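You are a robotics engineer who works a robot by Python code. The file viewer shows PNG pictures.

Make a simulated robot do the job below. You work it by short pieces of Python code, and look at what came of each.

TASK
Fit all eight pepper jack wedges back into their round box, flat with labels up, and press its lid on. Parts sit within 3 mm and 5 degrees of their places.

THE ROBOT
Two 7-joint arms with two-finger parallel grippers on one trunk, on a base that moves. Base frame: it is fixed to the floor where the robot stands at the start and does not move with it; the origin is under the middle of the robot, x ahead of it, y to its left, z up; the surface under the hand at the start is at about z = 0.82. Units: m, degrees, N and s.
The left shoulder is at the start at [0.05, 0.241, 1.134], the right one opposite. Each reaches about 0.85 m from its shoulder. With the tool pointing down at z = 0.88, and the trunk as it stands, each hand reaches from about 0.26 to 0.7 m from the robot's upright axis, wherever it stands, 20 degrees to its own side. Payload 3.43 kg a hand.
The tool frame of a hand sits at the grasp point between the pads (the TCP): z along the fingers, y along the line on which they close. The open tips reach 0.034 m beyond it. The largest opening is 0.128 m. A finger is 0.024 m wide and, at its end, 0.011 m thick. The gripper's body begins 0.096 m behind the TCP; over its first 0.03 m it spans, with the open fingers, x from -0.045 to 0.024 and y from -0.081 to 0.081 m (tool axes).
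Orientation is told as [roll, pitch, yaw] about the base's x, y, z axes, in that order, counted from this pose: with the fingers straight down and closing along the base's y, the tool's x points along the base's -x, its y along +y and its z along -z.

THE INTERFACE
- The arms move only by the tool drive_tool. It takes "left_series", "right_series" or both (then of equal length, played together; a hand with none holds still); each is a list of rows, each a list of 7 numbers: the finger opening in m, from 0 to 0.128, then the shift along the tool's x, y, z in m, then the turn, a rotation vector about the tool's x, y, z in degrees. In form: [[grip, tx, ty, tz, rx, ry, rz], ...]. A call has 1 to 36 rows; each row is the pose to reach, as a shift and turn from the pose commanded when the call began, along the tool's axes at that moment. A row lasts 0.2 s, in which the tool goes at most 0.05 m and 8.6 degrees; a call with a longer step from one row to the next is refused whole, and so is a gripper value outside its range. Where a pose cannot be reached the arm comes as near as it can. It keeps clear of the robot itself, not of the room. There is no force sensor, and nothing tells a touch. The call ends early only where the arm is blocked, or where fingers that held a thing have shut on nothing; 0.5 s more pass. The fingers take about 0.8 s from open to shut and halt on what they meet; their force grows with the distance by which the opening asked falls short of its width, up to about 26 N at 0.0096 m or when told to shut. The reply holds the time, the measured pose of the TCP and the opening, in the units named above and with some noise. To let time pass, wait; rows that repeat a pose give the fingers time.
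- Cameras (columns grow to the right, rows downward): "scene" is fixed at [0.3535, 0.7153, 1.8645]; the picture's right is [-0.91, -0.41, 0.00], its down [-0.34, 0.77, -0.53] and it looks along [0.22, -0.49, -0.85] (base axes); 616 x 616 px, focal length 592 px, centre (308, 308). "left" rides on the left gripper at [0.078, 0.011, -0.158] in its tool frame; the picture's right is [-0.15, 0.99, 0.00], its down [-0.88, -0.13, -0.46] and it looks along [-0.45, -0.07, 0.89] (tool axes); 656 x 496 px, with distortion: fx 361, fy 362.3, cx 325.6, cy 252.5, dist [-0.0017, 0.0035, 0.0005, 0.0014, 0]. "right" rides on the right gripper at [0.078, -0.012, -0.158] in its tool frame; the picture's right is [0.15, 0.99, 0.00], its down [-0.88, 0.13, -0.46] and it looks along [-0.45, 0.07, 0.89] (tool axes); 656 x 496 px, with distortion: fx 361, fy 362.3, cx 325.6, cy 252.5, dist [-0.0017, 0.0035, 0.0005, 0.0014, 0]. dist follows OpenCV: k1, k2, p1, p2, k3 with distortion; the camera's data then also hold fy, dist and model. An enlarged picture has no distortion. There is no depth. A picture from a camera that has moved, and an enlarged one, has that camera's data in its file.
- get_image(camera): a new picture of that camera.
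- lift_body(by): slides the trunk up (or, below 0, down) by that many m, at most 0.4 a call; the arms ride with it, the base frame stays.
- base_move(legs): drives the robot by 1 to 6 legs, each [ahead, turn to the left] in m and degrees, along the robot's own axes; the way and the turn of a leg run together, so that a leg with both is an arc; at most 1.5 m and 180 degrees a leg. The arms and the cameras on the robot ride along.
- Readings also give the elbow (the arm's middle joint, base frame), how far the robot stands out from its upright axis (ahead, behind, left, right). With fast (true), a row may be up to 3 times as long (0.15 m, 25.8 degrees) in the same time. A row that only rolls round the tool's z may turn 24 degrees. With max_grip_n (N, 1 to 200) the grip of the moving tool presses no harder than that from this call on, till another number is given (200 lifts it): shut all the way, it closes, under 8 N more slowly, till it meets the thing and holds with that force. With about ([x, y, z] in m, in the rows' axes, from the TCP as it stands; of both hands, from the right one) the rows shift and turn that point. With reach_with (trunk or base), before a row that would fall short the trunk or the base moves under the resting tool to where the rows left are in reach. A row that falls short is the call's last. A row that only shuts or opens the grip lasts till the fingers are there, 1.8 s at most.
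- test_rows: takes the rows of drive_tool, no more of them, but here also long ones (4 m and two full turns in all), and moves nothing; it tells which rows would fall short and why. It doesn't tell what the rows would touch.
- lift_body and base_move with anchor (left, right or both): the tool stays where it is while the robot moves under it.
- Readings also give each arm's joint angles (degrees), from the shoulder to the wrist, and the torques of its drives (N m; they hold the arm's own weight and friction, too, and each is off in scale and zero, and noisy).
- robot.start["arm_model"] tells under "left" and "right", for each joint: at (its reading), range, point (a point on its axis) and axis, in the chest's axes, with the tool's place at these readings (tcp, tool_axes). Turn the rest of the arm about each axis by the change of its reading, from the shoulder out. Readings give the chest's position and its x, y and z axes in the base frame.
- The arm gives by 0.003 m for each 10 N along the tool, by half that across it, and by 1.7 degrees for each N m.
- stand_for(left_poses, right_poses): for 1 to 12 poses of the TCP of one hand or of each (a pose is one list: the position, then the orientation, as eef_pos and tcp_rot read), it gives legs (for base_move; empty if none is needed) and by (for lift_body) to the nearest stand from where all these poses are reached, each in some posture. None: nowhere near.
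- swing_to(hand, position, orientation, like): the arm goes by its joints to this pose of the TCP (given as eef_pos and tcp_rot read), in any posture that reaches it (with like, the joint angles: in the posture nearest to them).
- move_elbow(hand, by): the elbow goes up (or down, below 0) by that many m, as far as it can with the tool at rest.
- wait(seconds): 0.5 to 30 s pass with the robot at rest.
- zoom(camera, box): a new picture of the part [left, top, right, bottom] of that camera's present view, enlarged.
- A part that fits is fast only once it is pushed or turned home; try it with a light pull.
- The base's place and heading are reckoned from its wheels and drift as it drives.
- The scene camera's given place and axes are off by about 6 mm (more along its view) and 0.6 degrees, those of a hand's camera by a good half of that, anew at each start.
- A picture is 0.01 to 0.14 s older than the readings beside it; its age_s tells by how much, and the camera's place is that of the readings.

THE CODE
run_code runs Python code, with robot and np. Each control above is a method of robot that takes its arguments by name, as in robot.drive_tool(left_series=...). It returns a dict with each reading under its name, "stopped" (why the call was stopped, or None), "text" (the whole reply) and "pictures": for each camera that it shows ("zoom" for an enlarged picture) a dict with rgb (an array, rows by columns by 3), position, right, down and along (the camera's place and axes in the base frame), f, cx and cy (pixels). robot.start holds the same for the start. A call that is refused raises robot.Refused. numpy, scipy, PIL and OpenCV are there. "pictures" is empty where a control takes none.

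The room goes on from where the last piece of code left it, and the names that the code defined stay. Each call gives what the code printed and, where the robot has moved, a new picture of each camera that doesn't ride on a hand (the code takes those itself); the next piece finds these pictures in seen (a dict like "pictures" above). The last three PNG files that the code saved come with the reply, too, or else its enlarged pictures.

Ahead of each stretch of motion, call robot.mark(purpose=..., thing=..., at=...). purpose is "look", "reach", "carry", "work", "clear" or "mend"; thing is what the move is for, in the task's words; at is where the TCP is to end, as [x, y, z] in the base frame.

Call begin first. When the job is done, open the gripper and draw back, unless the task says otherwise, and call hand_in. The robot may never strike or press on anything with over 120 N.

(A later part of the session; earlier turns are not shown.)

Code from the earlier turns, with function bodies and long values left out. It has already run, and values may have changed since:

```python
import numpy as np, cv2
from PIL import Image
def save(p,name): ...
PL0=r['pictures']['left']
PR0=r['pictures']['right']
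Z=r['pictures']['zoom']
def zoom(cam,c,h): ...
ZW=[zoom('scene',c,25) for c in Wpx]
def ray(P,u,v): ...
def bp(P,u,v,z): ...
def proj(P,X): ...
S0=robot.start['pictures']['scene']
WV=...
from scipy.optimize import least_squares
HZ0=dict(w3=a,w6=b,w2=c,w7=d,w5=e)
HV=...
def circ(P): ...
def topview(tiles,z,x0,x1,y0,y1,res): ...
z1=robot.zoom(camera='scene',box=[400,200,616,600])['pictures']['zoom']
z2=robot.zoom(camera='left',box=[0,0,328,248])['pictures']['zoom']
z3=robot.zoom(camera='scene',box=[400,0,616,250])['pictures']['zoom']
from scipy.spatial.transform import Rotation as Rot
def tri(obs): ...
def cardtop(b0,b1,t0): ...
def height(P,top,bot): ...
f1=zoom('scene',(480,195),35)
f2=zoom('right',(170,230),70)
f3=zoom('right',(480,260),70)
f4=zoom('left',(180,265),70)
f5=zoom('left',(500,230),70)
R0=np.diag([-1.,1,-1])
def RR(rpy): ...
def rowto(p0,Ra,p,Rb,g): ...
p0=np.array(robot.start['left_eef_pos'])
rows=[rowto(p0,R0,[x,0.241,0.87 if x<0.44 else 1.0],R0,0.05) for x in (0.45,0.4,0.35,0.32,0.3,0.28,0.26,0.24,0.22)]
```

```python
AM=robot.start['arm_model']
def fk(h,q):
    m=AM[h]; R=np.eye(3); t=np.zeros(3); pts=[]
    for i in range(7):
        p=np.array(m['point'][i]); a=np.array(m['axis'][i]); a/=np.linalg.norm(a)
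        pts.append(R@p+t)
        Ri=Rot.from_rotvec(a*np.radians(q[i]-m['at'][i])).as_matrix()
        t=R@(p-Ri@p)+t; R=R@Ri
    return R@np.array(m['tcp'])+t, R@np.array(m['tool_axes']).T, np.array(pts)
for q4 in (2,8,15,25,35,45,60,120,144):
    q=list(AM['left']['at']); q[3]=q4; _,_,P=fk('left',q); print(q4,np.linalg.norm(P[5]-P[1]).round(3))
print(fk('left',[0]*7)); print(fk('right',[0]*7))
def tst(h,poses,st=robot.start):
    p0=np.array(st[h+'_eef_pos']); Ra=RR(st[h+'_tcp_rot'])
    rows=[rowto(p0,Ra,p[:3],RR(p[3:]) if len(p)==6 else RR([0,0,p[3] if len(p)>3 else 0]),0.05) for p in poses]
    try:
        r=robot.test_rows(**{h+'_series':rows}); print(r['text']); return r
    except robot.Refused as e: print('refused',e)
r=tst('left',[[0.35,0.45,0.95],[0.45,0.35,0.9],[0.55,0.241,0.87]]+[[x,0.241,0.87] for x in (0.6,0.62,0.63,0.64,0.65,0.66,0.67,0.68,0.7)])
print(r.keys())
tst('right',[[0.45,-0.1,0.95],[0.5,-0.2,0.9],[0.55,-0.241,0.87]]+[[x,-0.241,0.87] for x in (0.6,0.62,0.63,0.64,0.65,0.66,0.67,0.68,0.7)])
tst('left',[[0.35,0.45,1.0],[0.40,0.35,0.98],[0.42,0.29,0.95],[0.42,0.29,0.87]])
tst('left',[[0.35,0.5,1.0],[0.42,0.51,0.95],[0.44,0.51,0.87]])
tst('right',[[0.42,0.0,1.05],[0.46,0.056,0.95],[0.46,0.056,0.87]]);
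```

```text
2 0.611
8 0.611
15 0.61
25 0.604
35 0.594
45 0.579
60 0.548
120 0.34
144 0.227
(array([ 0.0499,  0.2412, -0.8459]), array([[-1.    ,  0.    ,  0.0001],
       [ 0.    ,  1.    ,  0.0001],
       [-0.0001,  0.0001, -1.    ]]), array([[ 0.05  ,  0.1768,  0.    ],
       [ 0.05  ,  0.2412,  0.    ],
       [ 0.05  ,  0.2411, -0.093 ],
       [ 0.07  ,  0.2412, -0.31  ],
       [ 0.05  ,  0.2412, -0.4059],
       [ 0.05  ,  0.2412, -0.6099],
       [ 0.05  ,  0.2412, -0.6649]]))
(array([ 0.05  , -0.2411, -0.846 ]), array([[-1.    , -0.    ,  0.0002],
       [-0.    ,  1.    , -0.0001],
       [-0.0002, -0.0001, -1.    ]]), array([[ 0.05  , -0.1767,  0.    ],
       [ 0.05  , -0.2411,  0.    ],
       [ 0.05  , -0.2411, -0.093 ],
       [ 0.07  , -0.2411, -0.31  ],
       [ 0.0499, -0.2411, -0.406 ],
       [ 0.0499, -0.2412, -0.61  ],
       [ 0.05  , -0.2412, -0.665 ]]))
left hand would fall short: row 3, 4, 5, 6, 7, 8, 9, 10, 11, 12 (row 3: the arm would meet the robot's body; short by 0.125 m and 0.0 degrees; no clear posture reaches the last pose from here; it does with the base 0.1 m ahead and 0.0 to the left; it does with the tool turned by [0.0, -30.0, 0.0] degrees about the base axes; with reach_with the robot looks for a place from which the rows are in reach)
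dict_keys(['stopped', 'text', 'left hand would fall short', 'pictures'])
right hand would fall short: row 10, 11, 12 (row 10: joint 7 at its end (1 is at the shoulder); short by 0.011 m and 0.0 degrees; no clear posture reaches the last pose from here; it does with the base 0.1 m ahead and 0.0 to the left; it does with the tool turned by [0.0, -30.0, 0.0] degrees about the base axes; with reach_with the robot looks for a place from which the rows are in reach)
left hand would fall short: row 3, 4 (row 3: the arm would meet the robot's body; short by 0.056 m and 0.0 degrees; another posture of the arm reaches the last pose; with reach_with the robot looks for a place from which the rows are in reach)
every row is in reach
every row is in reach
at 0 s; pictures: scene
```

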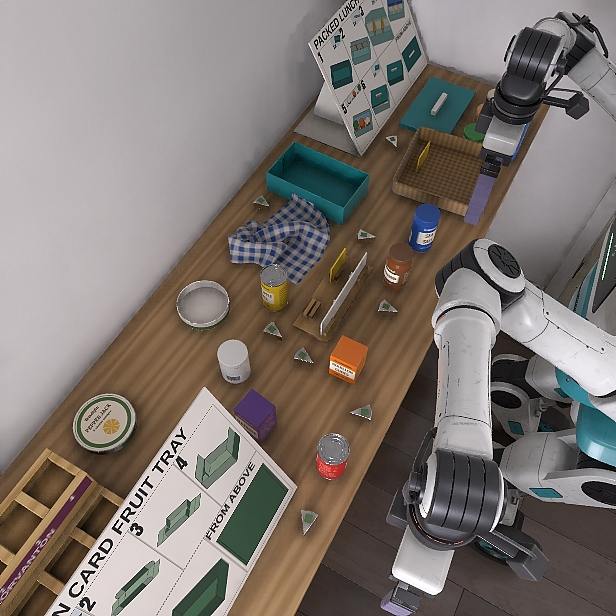

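```python
from scipy.ndimage import map_coordinates, gaussian_filter
def chan(rgb,kind):
    I=rgb.astype(float)
    if kind=='blue': return I[...,2]
    if kind=='red': return I[...,0]
    if kind=='gray': return I.mean(2)
    if kind=='green': return I[...,1]-0.5*(I[...,0]+I[...,2])
def edgepts(C,a,b,inside,sign,w=7,n=30,t0=0.12,t1=0.88):
    a=np.array(a,float); b=np.array(b,float); e=(b-a)/np.linalg.norm(b-a); nrm=np.array([-e[1],e[0]])
    if (np.array(inside)-a)@nrm<0: nrm=-nrm
    s=np.arange(-w,w+.01,0.25); out=[]
    for t in np.linspace(t0,t1,n):
        p=a+t*(b-a); pts=p+s[:,None]*nrm
        v=map_coordinates(C,[pts[:,1],pts[:,0]],order=1,mode='nearest'); g=sign*np.gradient(v)
        k=np.argmax(g)
        if 3<k<len(s)-4:
            ww=np.clip(g[k-4:k+5]-0.5*g[k],0,None); out.append([*(p+nrm*(ww@s[k-4:k+5]/ww.sum())),g[k]*4])
    return np.array(out)
def fitline(P):
    P=P[:,:2]
    for it in range(4):
        m=P.mean(0); d=np.linalg.svd(P-m)[2][0]; r=np.abs((P-m)@[-d[1],d[0]]); P=P[r<max(0.4,2.5*np.median(r))]
    return m,d
def refine(P,poly,kind='blue',sign=1,w=7):
    C=gaussian_filter(chan(P['rgb'],kind),1.0); poly=np.array(poly,float); n=len(poly)
    for it in range(2):
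        L=[fitline(edgepts(C,poly[i],poly[(i+1)%n],poly.mean(0),sign,w=w if it==0 else 4)) for i in range(n)]
        new=[]
        for i in range(n):
            (m1,d1),(m2,d2)=L[i-1],L[i]; t=np.linalg.solve(np.stack([d1,-d2],1),m2-m1); new.append(m1+t[0]*d1)
        poly=np.array(new)
    return poly
def labels(P,minA=150):
    I=cv2.GaussianBlur(P['rgb'],(0,0),1).astype(float); m=((I[...,1]>I[...,0]*1.12)&(I[...,1]>I[...,2]*1.15)&(I[...,1]>35)).astype(np.uint8)
    cs,_=cv2.findContours(m,cv2.RETR_EXTERNAL,cv2.CHAIN_APPROX_NONE); out=[]
    for c in cs:
        if cv2.contourArea(c)<minA: continue
        ap=cv2.approxPolyDP(c,0.04*cv2.arcLength(c,True),True)[:,0]
        if len(ap)==4 and cv2.contourArea(c)>0.85*cv2.contourArea(cv2.convexHull(c)):
            try: out.append(refine(P,ap,'blue',-1,w=5))
            except Exception as e: pass
    return out
def desc(P,v,z=0.838):
    q=refine(P,v); X=np.array([bp(P,*p,z) for p in q]); d=X[2]-X[0]; mid=(X[1]+X[3])/2-X[0]; a=np.arctan2(mid[1],mid[0])
    Rm=np.array([[np.cos(a),np.sin(a)],[-np.sin(a),np.cos(a)]])
    loc=((X-X[0])[:,:2]@Rm.T*1000)
    lb=labels(P); LB=np.array([bp(P,*p,z) for p in lb[0]]); ll=((LB-X[0])[:,:2]@Rm.T*1000)
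    print(loc[1:].round(2).tolist(),'ang',round(abs(np.degrees(np.arctan2(loc[1,1],loc[1,0])))*2,2),'label',ll.round(1).tolist())
for k,v in HV.items(): desc(HZ0[k],v)
for z,v in zip(ZW,WV): desc(z,v[:4])
```

```text
[[37.13, -14.91], [40.4, 0.5], [37.21, 14.91]] ang 43.75 label [[20.9, -5.7], [34.9, -5.7], [34.9, 6.3], [20.9, 6.3]]
[[37.09, 15.04], [40.34, -0.13], [37.48, -15.04]] ang 44.16 label [[33.9, -6.6], [33.8, 5.6], [19.8, 5.5], [19.8, -6.6]]
[[37.04, -14.87], [40.47, -0.21], [37.25, 14.87]] ang 43.73 label [[21.1, 5.8], [21.0, -6.3], [35.0, -6.3], [35.0, 5.7]]
[[37.01, -14.97], [40.67, -0.33], [37.27, 14.97]] ang 44.05 label [[20.6, -5.7], [34.7, -5.7], [34.7, 6.3], [20.6, 6.4]]
[[37.14, -15.0], [40.39, 0.46], [37.26, 15.0]] ang 44.0 label [[21.0, -5.2], [35.0, -5.2], [34.9, 6.8], [20.9, 6.8]]
[[37.8, 14.75], [41.0, 0.26], [37.77, -14.75]] ang 42.63 label [[35.8, -6.2], [35.8, 5.7], [21.6, 5.7], [21.6, -6.3]]
[[37.32, 14.92], [40.61, -0.45], [37.37, -14.92]] ang 43.58 label [[35.1, -6.8], [35.1, 5.2], [20.9, 5.2], [21.0, -6.8]]
[[36.42, 14.83], [39.58, -0.18], [36.51, -14.83]] ang 44.31 label [[34.1, -6.7], [34.0, 5.3], [20.0, 5.3], [20.1, -6.7]]
[[36.99, 14.69], [40.62, -0.61], [37.16, -14.69]] ang 43.31 label [[34.8, -6.8], [34.7, 5.2], [20.7, 5.3], [20.7, -6.7]]
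[[37.3, 14.9], [40.69, -0.1], [37.18, -14.9]] ang 43.53 label [[35.0, -6.4], [35.0, 5.7], [20.9, 5.6], [20.9, -6.4]]
[[37.22, 14.87], [40.43, 0.21], [37.0, -14.87]] ang 43.54 label [[34.8, -6.5], [34.8, 5.5], [20.7, 5.6], [20.7, -6.5]]
[[36.74, 14.76], [39.9, 0.36], [36.55, -14.76]] ang 43.78 label [[20.0, 6.5], [20.1, -5.5], [34.0, -5.4], [34.0, 6.6]]
[[36.53, 14.73], [39.66, -0.02], [36.32, -14.73]] ang 43.91 label [[33.9, 6.0], [19.9, 6.0], [19.8, -5.9], [33.8, -6.0]]
at 0 s; pictures: none, as the robot has not moved
```

```python
WT={0:(0.600,-0.394,-51),1:(0.800,-0.090,-17),2:(0.5468,-0.1053,11.5),3:(0.4352,0.0573,-3),4:(0.627,0.210,-17),5:(0.547,0.236,-13),6:(0.442,0.301,-154.5),7:(0.436,0.534,-81)}
def uvec(a): return np.array([np.cos(np.radians(a)),np.sin(np.radians(a))])
BOX=np.array([0.809,0.203])
plan=[(3,-183,84.4,-95.6),(0,-51,-95.6,-95.6),(1,-17,-5.6,-5.6),(6,25.5,174.4,-5.6),(4,-17,-50.6,-50.6),(7,-81,-140.6,-140.6),(5,-193,39.4,-140.6),(2,-168.5,129.4,-50.6)]
def torob(B,p):
    c,s=np.cos(np.radians(B[2])),np.sin(np.radians(B[2])); d=np.array(p[:2])-B[:2]
    return [c*d[0]+s*d[1],-s*d[0]+c*d[1],p[2],p[3]-B[2]]
def dens(ps,y0=0):
    out=[]; prev=np.array([*robot.start['right_eef_pos'],y0])
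    for p in ps:
        p=np.array(p,float); n=int(abs(p[3]-prev[3])//100)+1
        for k in range(1,n+1): out.append(list(prev+(p-prev)*k/n))
        prev=p
    return out
def tst2(ps):
    st=robot.start;p0=np.array(st['right_eef_pos']); Ra=RR(st['right_tcp_rot'])
    rows=[rowto(p0,Ra,p[:3],RR([0,0,p[3]]),0.04) for p in ps]
    try: return str(len(rows))+' '+robot.test_rows(right_series=rows)['text'][:170]
    except robot.Refused as e: return 'refused '+str(e)
import time
for S,hd in [((0.30,0.04),30),((0.30,0.04),45),((0.30,0.04),60)]:
    B=np.array([*(np.array(S)-0.246*uvec(hd-78.3)),hd]); print('base',B); t=time.time()
    prev=None
    for w,yp,sl,ys in plan:
        g=np.array(WT[w][:2])+0.028*uvec(WT[w][2]); s=BOX+0.032*uvec(sl)
        if prev is None:
            ps=[[*g,0.95,yp],[*g,0.866,yp],[*g,0.99,yp]]+[torob(B,p) for p in ([*s,0.99,ys],[*s,0.87,ys])]
        else:
            ps=[torob(B,p) for p in (prev,[*g,0.98,yp],[*g,0.866,yp],[*g,0.99,yp],[*s,0.99,ys],[*s,0.87,ys])]
        prev=[*s,0.98,ys]
        print(w,tst2(dens(ps)))
    print(time.time()-t)
```

```text
base [ 0.1364  0.2237 30.    ]
3 6 right hand would fall short: row 2, 3, 4, 5 (row 2: joint 7 at its end (1 is at the shoulder); short by 0.048 m and 107.0 degrees; another posture of the arm reaches the 
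0 7 every row is in reach
1 7 every row is in reach
6 6 every row is in reach
4 6 every row is in reach
7 6 every row is in reach
5 7 right hand would fall short: row 3, 4, 5, 6 (row 3: joint 6, 7 at its end (1 is at the shoulder); short by 0.06 m and 88.0 degrees; another posture of the arm reaches the
2 8 right hand would fall short: row 3, 4, 5, 6 (row 3: joint 7 at its end (1 is at the shoulder); short by 0.178 m and 142.0 degrees; another posture of the arm reaches the 
6.509354114532471
base [ 0.0944  0.1751 45.    ]
3 6 right hand would fall short: row 2, 3, 4, 5 (row 2: joint 7 at its end (1 is at the shoulder); short by 0.048 m and 107.0 degrees; another posture of the arm reaches the 
0 7 every row is in reach
1 7 every row is in reach
6 6 every row is in reach
4 6 every row is in reach
7 6 right hand would fall short: row 5, 6 (row 5: joint 7 at its end (1 is at the shoulder); short by 0.214 m and 137.0 degrees; another posture of the arm reaches the last p
5 7 right hand would fall short: row 2, 3, 4, 5, 6, 7 (row 2: joint 6, 7 at its end (1 is at the shoulder); short by 0.127 m and 148.0 degrees; another posture of the arm rea
2 8 right hand would fall short: row 2, 3, 4, 5, 6 (row 2: joint 7 at its end (1 is at the shoulder); short by 0.141 m and 154.0 degrees; another posture of the arm reaches t
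7.105363368988037
base [ 0.0664  0.1172 60.    ]
3 6 right hand would fall short: row 2, 3, 4, 5 (row 2: joint 7 at its end (1 is at the shoulder); short by 0.048 m and 107.0 degrees; another posture of the arm reaches the 
0 7 every row is in reach
1 7 every row is in reach
6 6 every row is in reach
4 6 every row is in reach
7 7 right hand would fall short: row 6, 7 (row 6: joint 7 at its end (1 is at the shoulder); short by 0.214 m and 137.0 degrees; another posture of the arm reaches the last p
5 8 right hand would fall short: row 3, 4, 5, 6, 7, 8 (row 3: joint 7 at its end (1 is at the shoulder); short by 0.097 m and 153.0 degrees; another posture of the arm reache
2 9 right hand would fall short: row 3, 4, 5, 6, 7 (row 3: joint 7 at its end (1 is at the shoulder); short by 0.106 m and 160.0 degrees; another posture of the arm reaches t
8.364100694656372
at 0 s; pictures: scene
```

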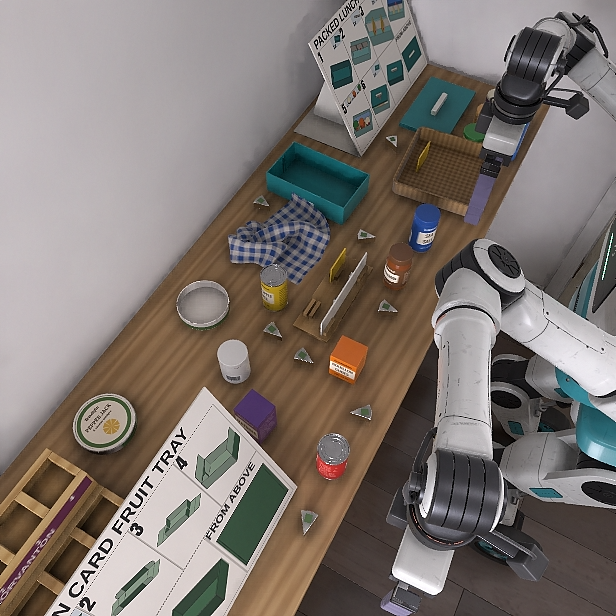

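```python
def tst2(ps):
    st=robot.start;p0=np.array(st['right_eef_pos'])
    rows=[[0.04,*(R0.T@(np.array(p[:3])-p0)),0,0,-p[3]] for p in ps]
    try: return str(len(rows))+' '+robot.test_rows(right_series=rows)['text'][:170]
    except robot.Refused as e: return 'refused '+str(e)
for S,hd in [((0.30,0.04),30),((0.30,0.04),45),((0.30,0.04),60),((0.32,0.07),45)]:
    B=np.array([*(np.array(S)-0.246*uvec(hd-78.3)),hd]); print('base',B)
    prev=None
    for w,yp,sl,ys in plan:
        g=np.array(WT[w][:2])+0.028*uvec(WT[w][2]); s=BOX+0.032*uvec(sl)
        if prev is None:
            ps=[[*g,0.95,yp],[*g,0.866,yp],[*g,0.99,yp]]+[torob(B,p) for p in ([*s,0.99,ys],[*s,0.87,ys])]
        else:
            ps=[torob(B,p) for p in (prev,[*g,0.98,yp],[*g,0.866,yp],[*g,0.99,yp],[*s,0.99,ys],[*s,0.87,ys])]
        prev=[*s,0.98,ys]
        print(w,tst2(dens(ps)))
for B in ([0.15,0.245,60],[0.17,0.26,45],[0.16,0.25,55]):
    B=np.array(B)
    for yl in (0,-45,-90):
        print(B,yl,tst2(dens([torob(B,p) for p in ([*BOX,0.98,-50],[0.848,0.502,0.95,yl],[0.848,0.502,0.86,yl],[*BOX,0.95,yl],[*BOX,0.86,yl])])))
```

```text
base [ 0.1364  0.2237 30.    ]
3 6 every row is in reach
0 7 every row is in reach
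1 7 every row is in reach
6 6 every row is in reach
4 6 every row is in reach
7 6 every row is in reach
5 7 every row is in reach
2 8 every row is in reach
base [ 0.0944  0.1751 45.    ]
3 6 every row is in reach
0 7 every row is in reach
1 7 every row is in reach
6 6 every row is in reach
4 6 every row is in reach
7 6 every row is in reach
5 7 every row is in reach
2 8 every row is in reach
base [ 0.0664  0.1172 60.    ]
3 6 every row is in reach
0 7 every row is in reach
1 7 every row is in reach
6 6 every row is in reach
4 6 every row is in reach
7 7 every row is in reach
5 8 every row is in reach
2 9 right hand would fall short: row 5, 6 (row 5: joint 2, 6 at its end (1 is at the shoulder); short by 0.065 m and 0.0 degrees; another posture of the arm reaches the last 
base [ 0.1144  0.2051 45.    ]
3 6 every row is in reach
0 7 every row is in reach
1 7 every row is in reach
6 6 every row is in reach
4 6 every row is in reach
7 6 every row is in reach
5 7 every row is in reach
2 8 every row is in reach
[ 0.15   0.245 60.   ] 0 6 every row is in reach
[ 0.15   0.245 60.   ] -45 6 every row is in reach
[ 0.15   0.245 60.   ] -90 6 every row is in reach
[ 0.17  0.26 45.  ] 0 5 every row is in reach
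[ 0.17  0.26 45.  ] -45 5 every row is in reach
[ 0.17  0.26 45.  ] -90 5 every row is in reach
[ 0.16  0.25 55.  ] 0 6 every row is in reach
[ 0.16  0.25 55.  ] -45 6 every row is in reach
[ 0.16  0.25 55.  ] -90 6 every row is in reach
at 0 s; pictures: scene
```

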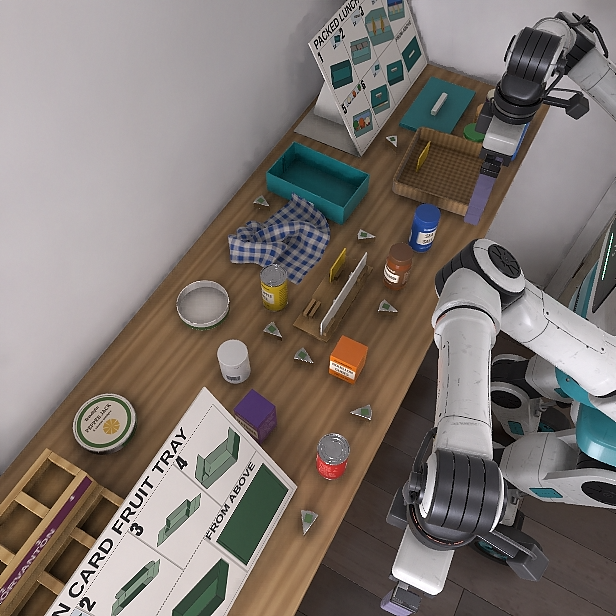

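```python
ps=[robot.get_image(camera='right') for i in range(6)]
print(ps[0].keys())
for r in ps: p=r['pictures']['right']; print(p['position'],p['right'],p['along'])
PR=ps[0]['pictures']['right']
st=robot.start; pT=np.array(st['right_eef_pos']); RT=RR(st['right_tcp_rot'])
print('cam in tool',RT.T@(PR['position']-pT),RT.T@PR['right'],RT.T@PR['down'],RT.T@PR['along'])
PADS=[(0.012,-0.064,0.034),(-0.012,-0.064,0.034),(0.012,0.064,0.034),(-0.012,0.064,0.034)]
ims=[];PZ=[]
for c in PADS:
    X=pT+RT@np.array(c); uv=proj(PR,X)[0]; z=zoom('right',uv,20); PZ.append(z)
    im=z['rgb'].copy(); q=proj(z,X)[0]; cv2.drawMarker(im,(int(q[0]),int(q[1])),(255,0,0),0,14,1); ims.append(im); print(uv,q,z['f'])
Image.fromarray(np.vstack([np.hstack([ims[0],ims[2]]),np.hstack([ims[1],ims[3]])])).save('a.png')
```

```text
dict_keys(['stopped', 'text', 'taken', 'pictures'])
[ 0.2903 -0.0773  1.29  ] [-0.1445  0.9895  0.0002] [ 0.4501  0.0659 -0.8906]
[ 0.2903 -0.0773  1.29  ] [-0.1445  0.9895  0.0002] [ 0.4501  0.0659 -0.8906]
[ 0.2903 -0.0773  1.29  ] [-0.1445  0.9895  0.0002] [ 0.4501  0.0659 -0.8906]
[ 0.2903 -0.0773  1.29  ] [-0.1445  0.9895  0.0002] [ 0.4501  0.0659 -0.8906]
[ 0.2903 -0.0773  1.29  ] [-0.1445  0.9895  0.0002] [ 0.4501  0.0659 -0.8906]
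[ 0.2903 -0.0773  1.29  ] [-0.1445  0.9895  0.0002] [ 0.4501  0.0659 -0.8906]
cam in tool [ 0.0767 -0.0122 -0.1578] [ 0.1462  0.9892 -0.0019] [-0.881   0.1293 -0.455 ] [-0.45    0.0682  0.8905]
[213.5379 184.3669] [334.5204 255.2223] 4535.5
[213.2453 224.846 ] [331.2163 260.999 ] 4535.5
[441.1395 216.411 ] [329.5938 255.638 ] 4544.7
[429.4796 253.7189] [334.0309 259.6916] 4544.7
at 0 s; pictures: a.png
```

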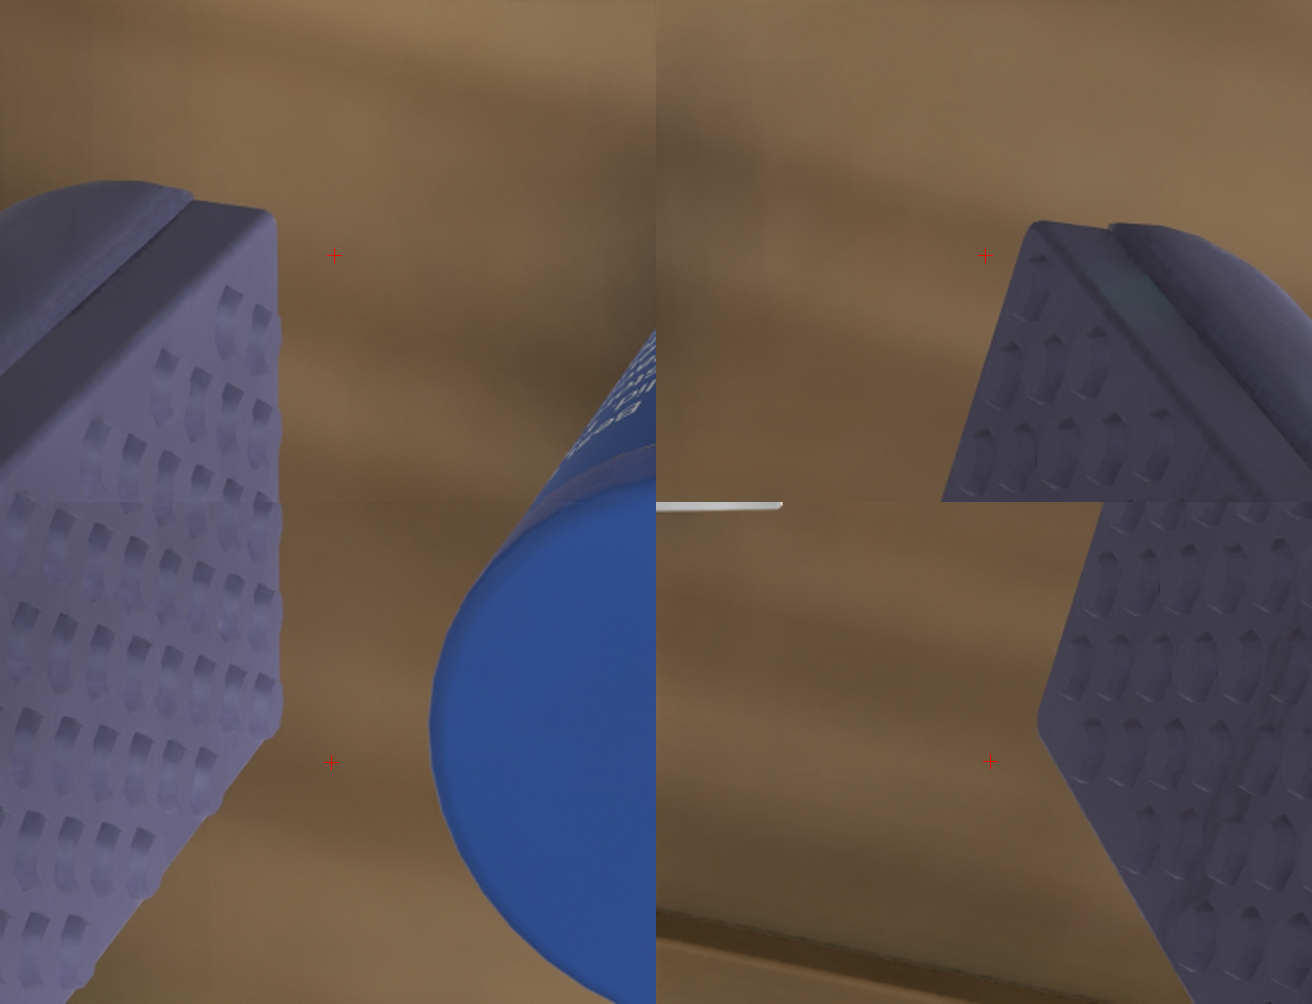

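```python
def Rcam(P):
    M=np.stack([P['right'],P['down'],P['along']],1); U,_,V=np.linalg.svd(M); return U@V
# nominal mount (refined later against readings)
MR=np.array(AM['right']['tool_axes'])@Rcam(PR); U,_,V=np.linalg.svd(MR); MR=U@V
Mt=np.array([0.0776,-0.0118,-0.158])
print(MR.T, np.array(AM['right']['tool_axes'])@(PR['position']-np.array(AM['right']['tcp'])-[0,0,1.134]))
def toolpose(P):
    R=Rcam(P)@MR.T; return P['position']-R@Mt,R
def rpy(R): return Rot.from_matrix(R@R0.T).as_euler('xyz',degrees=True)
def toolplane(P,u,v,ax,val):
    p,R=toolpose(P); o=R.T@(P['position']-p); d=R.T@ray(P,u,v); return o+d*(val-o[ax])/d[ax]
for q in [(468,75),(435,67),(400,72),(370,92),(320,135),(285,163),(228,164),(150,210),(90,265),(0,322)]: print(toolplane(f2,*q,0,0.0138))
PADOBS=[(PZ[0],(277,211),1,-1,0.128),(PZ[1],(280,228),-1,-1,0.128),(PZ[2],(376,219),1,1,0.128),(PZ[3],(379,224),-1,1,0.128)]
OBS={}   # (wedge, epoch) -> list of (picture, 4 label corners)
def order(P,q,dirn,z):
    X=np.array([bp(P,*p,z) for p in q])[:,:2]; d=X-X.mean(0); a=(np.degrees(np.arctan2(d[:,1],d[:,0]))-dirn)%360
    return q[np.argsort(a)]    # back-left, tip-left, tip-right, back-right
def look(cam,X,size=0.03,full=None):
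    P=full or robot.get_image(camera=cam)['pictures'][cam]
    uv=proj(P,X)[0]; H,W=P['rgb'].shape[:2]; dist=(np.array(X)-P['position'])@P['along']
    h=max(14,size*P['f']/dist)
    if dist<0 or not(8<uv[0]<W-8 and 8<uv[1]<H-8): return None
    b=[int(max(0,uv[0]-h)),int(max(0,uv[1]-h)),int(min(W,uv[0]+h)),int(min(H,uv[1]+h))]
    return robot.zoom(camera=cam,box=b)['pictures']['zoom']
def seelabel(cam,tip,dirn,z=0.838,size=0.03,tol=0.013):
    X=np.array([*(np.array(tip[:2])+0.027*uvec(dirn)),z]); P=look(cam,[*(np.array(tip[:2])+0.023*uvec(dirn)),z],size)
    if P is None: return None,None
    best=None
    for q in labels(P):
        Y=np.array([bp(P,*p,z) for p in q]); e=np.linalg.norm(Y.mean(0)-X)
        L=sorted(np.linalg.norm(Y-np.roll(Y,1,0),axis=1))
        if e<tol and abs(L[0]-L[1])<0.0006 and abs(L[2]-L[3])<0.0006 and abs(L[3]/L[1]-14/12)<0.05 and (best is None or e<best[0]): best=(e,order(P,q,dirn,z))
    return P,(best[1] if best else None)
ONTABLE=set(range(8)); EPOCH=0
def collect(cam='right'):
    got=[]
    for w in sorted(ONTABLE):
        P,q=seelabel(cam,WT[w][:2],WT[w][2])
        if q is not None: OBS.setdefault((w,EPOCH),[]).append((P,q)); got.append((w,np.mean([bp(P,*p,0.838) for p in q],0)[:2].round(4)))
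    return got
print(collect())
SOBS={w:seelabel('scene',WT[w][:2],WT[w][2],size=0.04,tol=0.02) for w in range(8)}
print([w for w in SOBS if SOBS[w][1] is not None])
YAW=0.0; GRIP=0.128; LOG=[]
def now():
    global YAW
    P=robot.get_image(camera='right')['pictures']['right']; p,R=toolpose(P); y=rpy(R)[2]; YAW=y+360*round((YAW-y)/360)
    return p,R,P
def smooth(t): t=np.clip(t,0,1); return t*t*(3-2*t)
def trap(t,a=0.2):
    t=np.clip(t,0,1); v=1/(1-a)
    return np.where(t<a,v*t*t/(2*a),np.where(t>1-a,1-v*(1-t)**2/(2*a),v*(t-a/2)))
def curve(W,r):
    W=[np.array(w,float) for w in W]; pts=[W[0]]
    for i in range(1,len(W)-1):
        a,b,c=W[i-1:i+2]; la,lc=np.linalg.norm(a-b),np.linalg.norm(c-b)
        A=b+(a-b)/la*min(r,la*.5); C=b+(c-b)/lc*min(r,lc*.5)
        pts+=[(1-t)**2*A+2*t*(1-t)*b+t*t*C for t in np.linspace(0,1,12)]
    pts.append(W[-1]); pts=np.array(pts); s=np.r_[0,np.cumsum(np.linalg.norm(np.diff(pts,axis=0),axis=1))]
    return pts,s
def mkrows(way,yaw=None,grip=None,v=0.2,r=0.05,yw=(0,1),gw=(0,0.7),nmin=2,tilt=(0,0)):
    p0,Ra,_=now(); y0=YAW; yaw=y0 if yaw is None else yaw; g=GRIP if grip is None else grip; e0=rpy(Ra)
    pts,s=curve([p0]+list(way),r)
    n=int(np.ceil(max(nmin,s[-1]/(v*0.2)/0.8,abs(yaw-y0)/8.3/0.85/(yw[1]-yw[0]))))
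    tl0=Rot.from_matrix(Ra@RR([0,0,y0]).T).as_rotvec(); tl1=tl0 if tilt is None else np.radians([*tilt,0])
    rows=[];ps=[]
    for k in range(1,n+1):
        t=k/n; d=float(trap(t))*s[-1]; p=np.array([np.interp(d,s,pts[:,j]) for j in range(3)])
        y=y0+(yaw-y0)*float(trap((t-yw[0])/(yw[1]-yw[0]),0.15))
        Rb=Rot.from_rotvec(tl0+(tl1-tl0)*smooth(t)).as_matrix()@RR([0,0,y])
        rv=Rot.from_matrix(Ra.T@Rb).as_rotvec(degrees=True)
        if abs(rv[2]+(y-y0))>180: rv=rv*(1-360/np.linalg.norm(rv))
        rows.append([float(GRIP+(g-GRIP)*np.clip((t-gw[0])/(gw[1]-gw[0]),0,1)),*map(float,Ra.T@(p-p0)),*map(float,rv)]); ps.append([*p,y])
    return rows,np.array(ps)
def report(r):
    p,R,P=now(); LOG.append((np.array(r['right_eef_pos']),np.array(r['right_tcp_rot']),p,R))
    print('t',r['time'],'stopped',r['stopped'],'| tool',p,rpy(R).round(2),'| read',r['right_eef_pos'],r['right_tcp_rot'],'w',r['right_width'])
    print('   q',r['right_joint angles'],'elbow',r['right_elbow'],'chest',r['chest position'])
def drive(rows,**kw):
    global GRIP,YAW,LAST
    r=robot.drive_tool(right_series=rows,**kw); LAST=r; GRIP=rows[-1][0]
    if not r['stopped']: YAW-=rows[-1][6]
    else: print(r['text'])
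    report(r); return r
def go(way,yaw=None,grip=None,kw={},**a):
    rows,ps=mkrows(way,yaw,grip,**a); t=robot.test_rows(right_series=rows)['text']
    if 'every row' not in t: raise RuntimeError(t)
    return drive(rows,**kw)
rows,ps=mkrows([[0.463,0.056,1.0],[0.463,0.056,0.965]],-183,0.042); print(len(rows),ps[::3],robot.test_rows(right_series=rows)['text'])
```

```text
[[ 0.1451  0.9894  0.0007]
 [-0.881   0.1295 -0.4551]
 [-0.4504  0.0655  0.8904]] [ 0.0765 -0.0125 -0.1582]
[ 0.0138 -0.0673  0.0357]
[ 0.0138 -0.0728  0.0373]
[ 0.0138 -0.0765  0.0326]
[ 0.0138 -0.0772  0.022 ]
[ 0.0138 -0.0769  0.003 ]
[ 0.0138 -0.077  -0.0078]
[ 0.0138 -0.0826 -0.0104]
[ 0.0138 -0.0841 -0.0258]
[ 0.0138 -0.0828 -0.0401]
[ 0.0138 -0.0839 -0.0531]
[(2, array([ 0.5737, -0.1001])), (3, array([0.4627, 0.0561])), (4, array([0.6518, 0.2026])), (6, array([0.4174, 0.2896]))]
[0, 1, 2, 3, 4, 5, 6, 7]
26 [[   0.3684   -0.0648    1.1313   -1.0958]
 [   0.376    -0.055     1.1207  -17.0063]
 [   0.3911   -0.0357    1.0997  -41.8433]
 [   0.407    -0.0155    1.0777  -66.6802]
 [   0.4228    0.0048    1.0557  -91.5172]
 [   0.4387    0.025     1.0337 -116.3541]
 [   0.4538    0.0443    1.0103 -141.1911]
 [   0.463     0.056     0.9824 -166.0281]
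 [   0.463     0.056     0.9661 -181.9386]] every row is in reach
at 0 s; pictures: scene, 155_zoom.png, 157_zoom.png, 159_zoom.png
```

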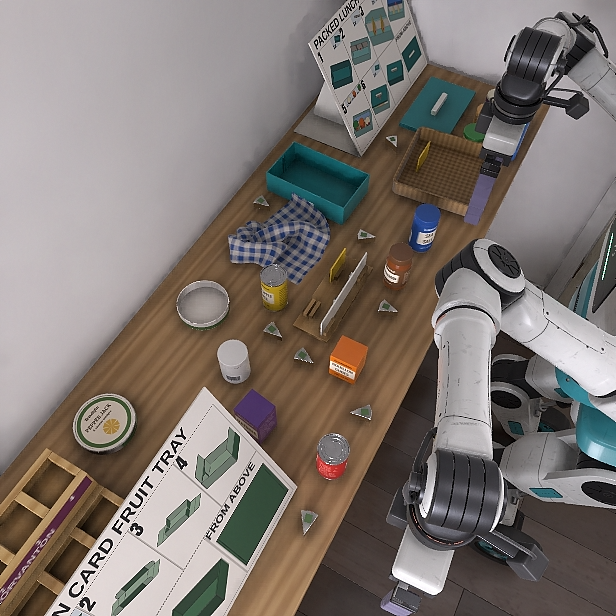

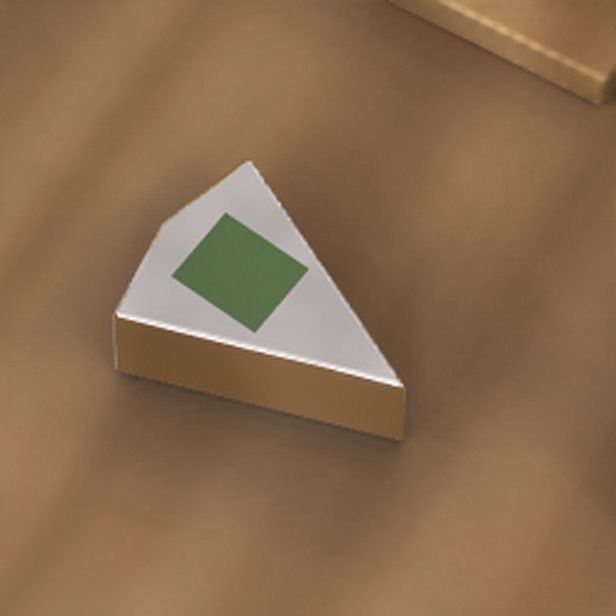

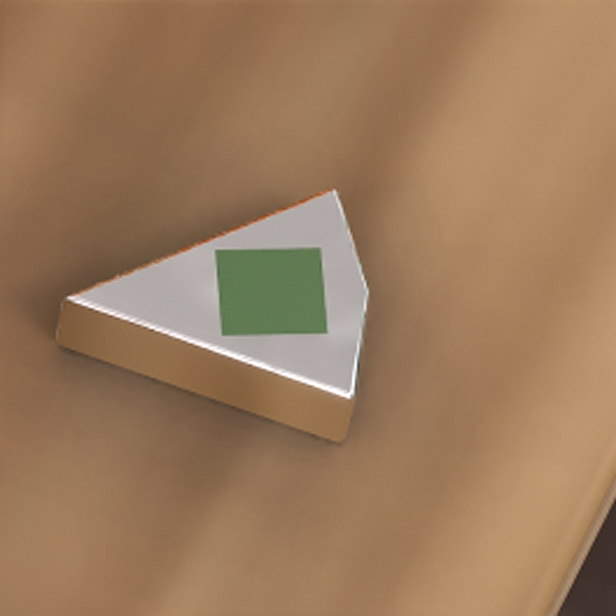

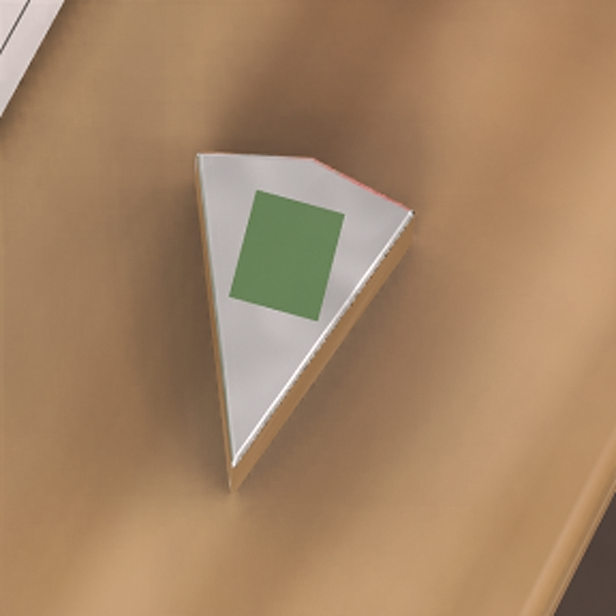

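```python
robot.mark(purpose='reach',thing='pepper jack wedge',at=[0.463,0.056,0.864])
r=go([[0.463,0.056,1.0],[0.463,0.056,0.965]],-183,0.042)
print(r['text'])
print(collect())
p,R,P=now(); save(P,'a.png')
zt=look('right',p+R@[0,0,0.034],0.033); save(zt,'b.png')
```

```text
t 5.5 stopped None | tool [0.4606 0.0568 0.9659] [  0.07   0.06 177.13] | read [0.4614, 0.0568, 0.9646] [0.0, 0.2, 177.1] w 0.0426
   q [118.7, -4.2, -117.3, 73.8, -52.8, 73.6, 68.2] elbow [0.3242, -0.2007, 1.275] chest [0.0001, 0.0007, 1.1347]
time: 5.5
left_eef_pos: [0.2884, 0.539, 1.1234]
left_tcp_rot: [0.0, 0.0, 0.0]
left_width: 0.1282
left_joint angles: [115.0, -1.2, 71.2, 94.8, 62.5, 105.3, 78.5]
left_joint torques: [9.84, -2.21, -5.77, -2.54, -0.05, -0.05, -0.05]
left_elbow: [0.3293, 0.2532, 1.2713]
right_eef_pos: [0.4614, 0.0568, 0.9646]
right_tcp_rot: [0.0, 0.2, 177.1]
right_width: 0.0426
right_joint angles: [118.7, -4.2, -117.3, 73.8, -52.8, 73.6, 68.2]
right_joint torques: [12.51, 3.3, 4.57, -2.97, -0.02, -0.03, 0.02]
right_elbow: [0.3242, -0.2007, 1.275]
right joints allow a turn about the tool's z of: [110.0, -240.0]
trunk travel left (down, up): [-0.306, 0.095]
robot x, y, heading: [0.0004, -0.0012, 0.1]
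stands out: [0.562, 0.28, 0.619, 0.296]
chest position: [0.0001, 0.0007, 1.1347]
chest axes: [[1.0, 0.0, 0.0], [0.0, 1.0, 0.0], [0.0, 0.0, 1.0]]
[(2, array([ 0.5815, -0.0997])), (3, array([0.4693, 0.0575])), (6, array([0.4235, 0.2919]))]
at 6 s; pictures: scene, a.png, b.png
```

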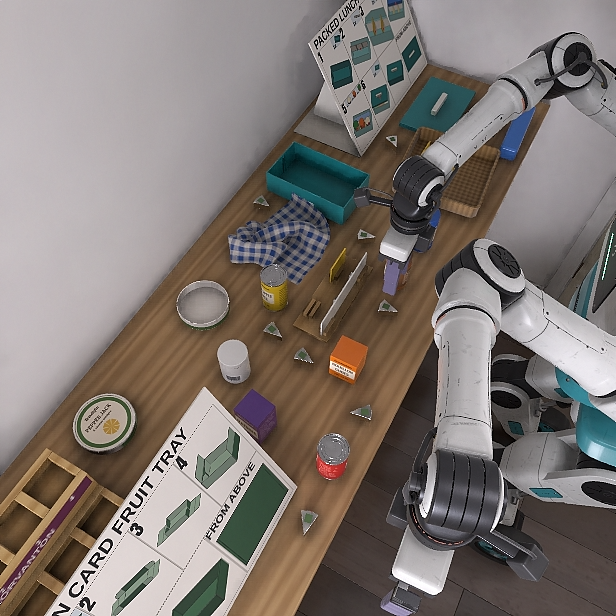

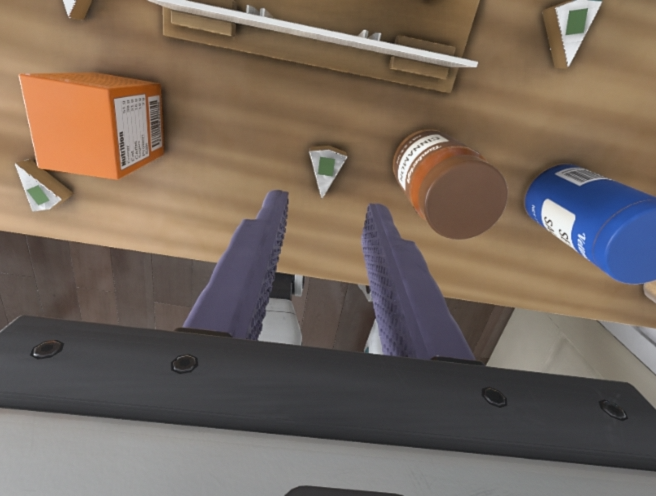

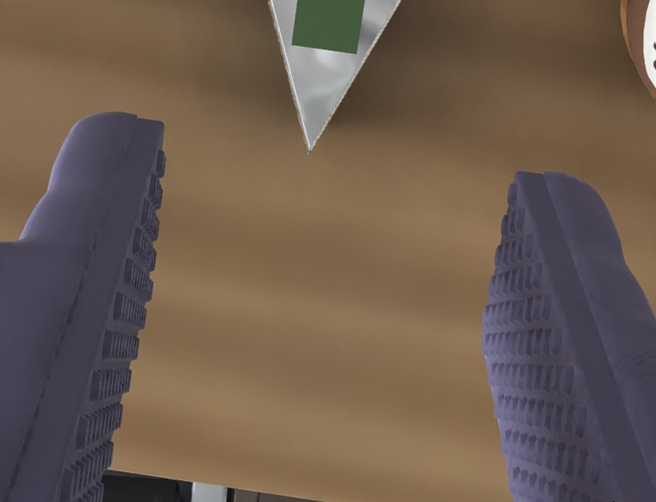

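```python
Mt=np.array([0.0765,-0.0122,-0.1585])
PADOBS+=[(zt,(164,121),1,-1,0.0423),(zt,(516.5,170.5),1,1,0.0423)]
def setcam(P,pos,R):
    Q=dict(P); Q['position']=pos; Q['right'],Q['down'],Q['along']=R[:,0],R[:,1],R[:,2]; return Q
def corr(P,d,e=None):
    p,R=toolpose(P)
    if e is not None: p=p+e[:3]; R=Rot.from_rotvec(e[3:]).as_matrix()@R
    return setcam(P,p+R@(Mt+d[:3]),R@Rot.from_rotvec(d[3:]).as_matrix()@MR)
def intool(P,d): return setcam(P,Mt+d[:3],Rot.from_rotvec(d[3:]).as_matrix()@MR)
def scorr(P,d): return setcam(P,P['position']+d[:3],Rot.from_rotvec(d[3:]).as_matrix()@Rcam(P))
def labpts(w,z,a=0.007,b=0.006):
    c,s=np.cos(w[2]),np.sin(w[2]); L=np.array([[a,b],[-a,b],[-a,-b],[a,-b]])
    return np.c_[L@np.array([[c,s],[-s,c]])+w[:2],np.full(4,z)]
def bundle(verbose=True):
    global DH,DS,ZLAB,WP,EPT,LAB
    keys=sorted({tuple(P['position']) for v in OBS.values() for P,q in v}); ne=max(k[1] for k in OBS)
    def un(x): return x[:6],x[6:12],x[12],x[13:15],x[15:18],x[18:42].reshape(8,3),np.r_[np.zeros(3),x[42:42+3*ne]].reshape(-1,3),x[42+3*ne:].reshape(-1,6)
    def res(x):
        dh,ds,z,ab,pad,wp,ep,ve=un(x); r=[dh[:3]/0.004,dh[3:]/0.007,ds[:3]/0.008,ds[3:]/0.012,(ab-[0.007,0.006])/0.0002,(pad-[0.012,0.034,0.001])/[0.0003,0.0003,0.0005],(ve/[0.0004,0.0004,0.0004,0.001,0.001,0.001]).ravel(),(ep[1:]/[0.03,0.03,0.05]).ravel()]
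        for (w,e),v in OBS.items():
            X=labpts(wp[w],z,*ab); X=X@Rot.from_rotvec([0,0,ep[e][2]]).as_matrix().T+[*ep[e][:2],0]
            for P,q in v: r.append(((proj(corr(P,dh,ve[keys.index(tuple(P['position']))]),X)-q)/P['f']/0.0002).ravel())
        for w,(P,q) in SOBS.items(): r.append(((proj(scorr(P,ds),labpts(wp[w],z,*ab))-q)/P['f']/0.0001).ravel())
        for P,q,sx,sy,g in PADOBS: r.append((proj(intool(P,dh),[sx*pad[0],sy*(g/2+pad[2]),pad[1]])[0]-q)/P['f']/0.0007)
        return np.concatenate(r)
    x0=np.r_[np.zeros(12),0.838,0.007,0.006,0.012,0.034,0.001,np.array([[*(np.array(WT0[w][:2])+0.027*uvec(WT0[w][2])),np.radians(WT0[w][2])] for w in range(8)]).ravel(),np.zeros(3*ne+6*len(keys))]
    s=least_squares(res,x0,x_scale=0.001,loss='soft_l1',f_scale=2); sd=np.sqrt(np.diag(np.linalg.inv(s.jac.T@s.jac)))
    DH,DS,ZLAB,LAB,pad,WP,EPT,ve=un(s.x)
    if verbose:
        print('rms',np.sqrt(np.mean(s.fun**2)).round(2),'DH',DH[:3]*1000,np.degrees(DH[3:]),'sd',sd[:3]*1000); print('DS',DS[:3]*1000,np.degrees(DS[3:])); print('zlab',ZLAB,sd[12],'lab',LAB*2000,'pad',pad*1000); print('ve',(ve*1000).round(2)); print('ep',EPT)
        print(np.c_[WP[:,:2],np.degrees(WP[:,2])])
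WT0=dict(WT); bundle()
zu=robot.zoom(camera='right',box=[450,270,656,420])['pictures']['zoom']; save(zu,'a.png')
for z in (0,0.2,0.4): print(bp(P,513,310,z),bp(P,485,362,z),bp(P,620,345,z))
```

```text
rms 0.29 DH [-1.6724  1.5635  3.7857] [ 0.0076 -0.2568  0.2487] sd [0.3185 0.2191 0.5645]
DS [ 4.727  -0.452   2.8415] [0.0384 0.6992 0.3291]
zlab 0.8366556465623642 0.0008697119152695285 lab [13.9987 11.9894] pad [11.8949 33.9846  1.0372]
ve [[ 0.2   0.02  0.32 -0.04 -0.14  0.52]
 [-0.22 -0.02 -0.33 -0.05  0.02 -0.66]]
ep [[0. 0. 0.]]
[[   0.6227   -0.4138  -50.3031]
 [   0.8298   -0.0942  -15.6629]
 [   0.577    -0.0997   11.9583]
 [   0.4666    0.0565   -2.903 ]
 [   0.6564    0.2024  -17.3598]
 [   0.5764    0.2302  -12.6058]
 [   0.4222    0.2893 -154.2616]
 [   0.4394    0.506   -80.5902]]
[-0.2074 -0.7219  0.    ] [-0.4724 -0.693   0.    ] [-0.3321 -1.2026  0.    ]
[-0.0746 -0.5819  0.2   ] [-0.2926 -0.5582  0.2   ] [-0.1771 -0.977   0.2   ]
[ 0.0581 -0.4419  0.4   ] [-0.1127 -0.4233  0.4   ] [-0.0222 -0.7515  0.4   ]
at 6 s; pictures: a.png
```

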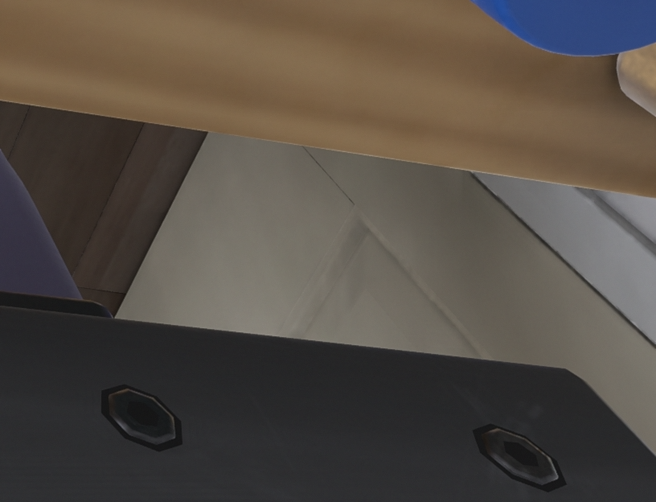

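```python
def upd():
    for w in range(8): a=np.degrees(WP[w,2]); WT[w]=(*(WP[w,:2]-0.027*uvec(a)),a)
upd()
g=WP[3,:2]+0.0015*uvec(WT[3][2])
r=go([[*g,0.892]],WT[3][2]-180,0.038,v=0.12)
print(collect())
p,R,P=now()
zt=look('right',p+R@[0,0,0.040],0.03); save(zt,'b.png')
bundle(); upd()
save(OBS[(3,0)][-1][0],'a.png')
```

```text
t 6.8 stopped None | tool [0.4676 0.0565 0.891 ] [  0.1    0.06 177.17] | read [0.466, 0.0583, 0.8912] [0.1, 0.2, 177.1] w 0.0399
   q [112.1, -6.5, -122.8, 73.6, -56.1, 65.9, 69.0] elbow [0.3385, -0.1923, 1.2375] chest [0.0, 0.0007, 1.1348]
[(3, array([0.4697, 0.0568]))]
rms 0.34 DH [-1.7757  1.6314  3.9034] [ 0.0192 -0.2433  0.2689] sd [0.3179 0.2186 0.5637]
DS [ 4.9587 -0.4358  2.7016] [0.034  0.6809 0.3098]
zlab 0.8363666533695587 0.0007562951874464834 lab [14.0087 11.9976] pad [11.8835 33.9837  0.9992]
ve [[ 0.36 -0.15  0.39 -0.13 -0.36  0.37]
 [ 0.17 -0.26 -0.39 -0.23 -0.26 -0.65]
 [-0.65  0.45 -0.01  0.13  0.12 -0.09]]
ep [[0. 0. 0.]]
[[   0.623    -0.4143  -50.3294]
 [   0.8303   -0.0947  -15.6882]
 [   0.5774   -0.1      11.9315]
 [   0.467     0.0562   -2.8946]
 [   0.6569    0.2021  -17.3835]
 [   0.5769    0.23    -12.6295]
 [   0.4227    0.2891 -154.2771]
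 [   0.44      0.5059  -80.611 ]]
at 7 s; pictures: scene, b.png, a.png
```

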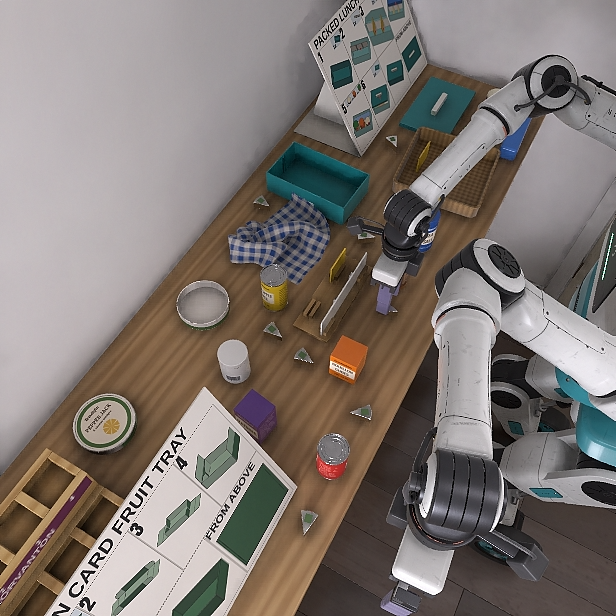

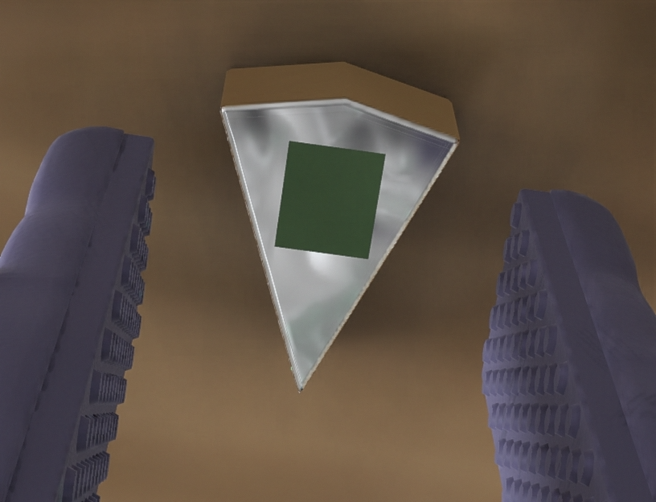

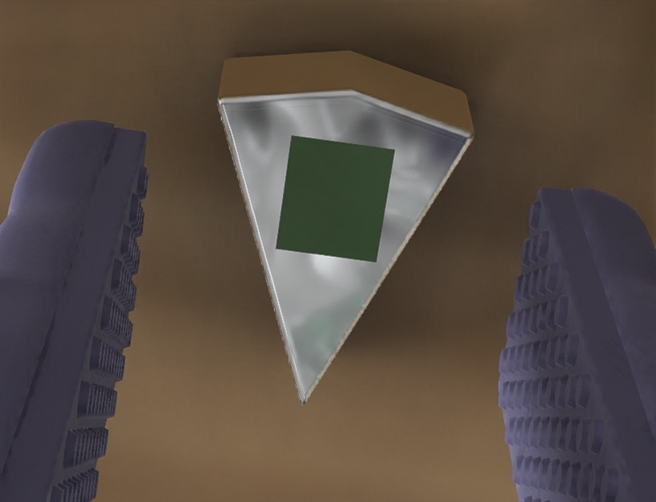

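```python
def labpose(C,q,dirn,z=None):
    Y=np.mean([bp(C,*p,0.837) for p in q],0)
    if z is None:
        s=least_squares(lambda x:(proj(C,labpts(x[:3],x[3]))-q).ravel(),[*Y[:2],np.radians(dirn),0.837],x_scale=0.001); x=s.x
    else:
        s=least_squares(lambda x:(proj(C,labpts(x[:3],z))-q).ravel(),[*Y[:2],np.radians(dirn)],x_scale=0.001); x=np.r_[s.x,z]
    X=labpts(x[:3],x[3]); c=X.mean(0)
    t=least_squares(lambda y:(proj(C,(X-c)@Rot.from_rotvec(y[3:]).as_matrix().T+c+y[:3])-q).ravel(),np.zeros(6),x_scale=0.001).x
    return np.array([x[0],x[1],x[3]]),np.degrees(x[2]),np.degrees(t[3:5]),np.abs(s.fun).max()
P,q=OBS[(3,0)][-1]; C=corr(P,DH); c,a,tl,e=labpose(C,q,-3); print(c,a,tl,e)
for sz in (0.012,0.018,0.024):
    P2,q2=seelabel('right',WT[3][:2],WT[3][2],size=sz)
    if q2 is not None: print(labpose(corr(P2,DH),q2,-3))
def loc(X): d=X[:2]-c[:2]; return np.array([d@uvec(a),d@uvec(a+90)])*1000
zb=look('right',[*(c[:2]+0.01*uvec(a)),0.83],0.018); save(zb,'a.png')
zc=look('right',[*(c[:2]-0.022*uvec(a)),0.835],0.012); save(zc,'b.png')
for uv in [(225,58),(349,50),(466,90)]: print('bottom',loc(bp(C,*uv,c[2]-0.0162)))
for uv in [(219,101),(352,92),(473,135),(304,405)]: print('top',loc(bp(C,*uv,c[2]-0.0008)))
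```

```text
[0.4677 0.0558 0.8367] -2.8618280360579362 [-0.046   0.1998] 0.13559451480773532
(array([0.4678, 0.0558, 0.8369]), np.float64(-2.897609634856575), array([0.1269, 0.0113]), np.float64(0.11176661507890628))
(array([0.4678, 0.0558, 0.837 ]), np.float64(-2.8727486816401333), array([0.0169, 0.1195]), np.float64(0.09018474807943733))
bottom [10.2212 14.759 ]
bottom [13.3096  0.04  ]
bottom [ 10.4189 -14.822 ]
top [ 9.561  14.6383]
top [12.7386 -0.2172]
top [  9.6822 -14.7372]
top [-27.2674  -0.1866]
at 7 s; pictures: a.png, b.png
```

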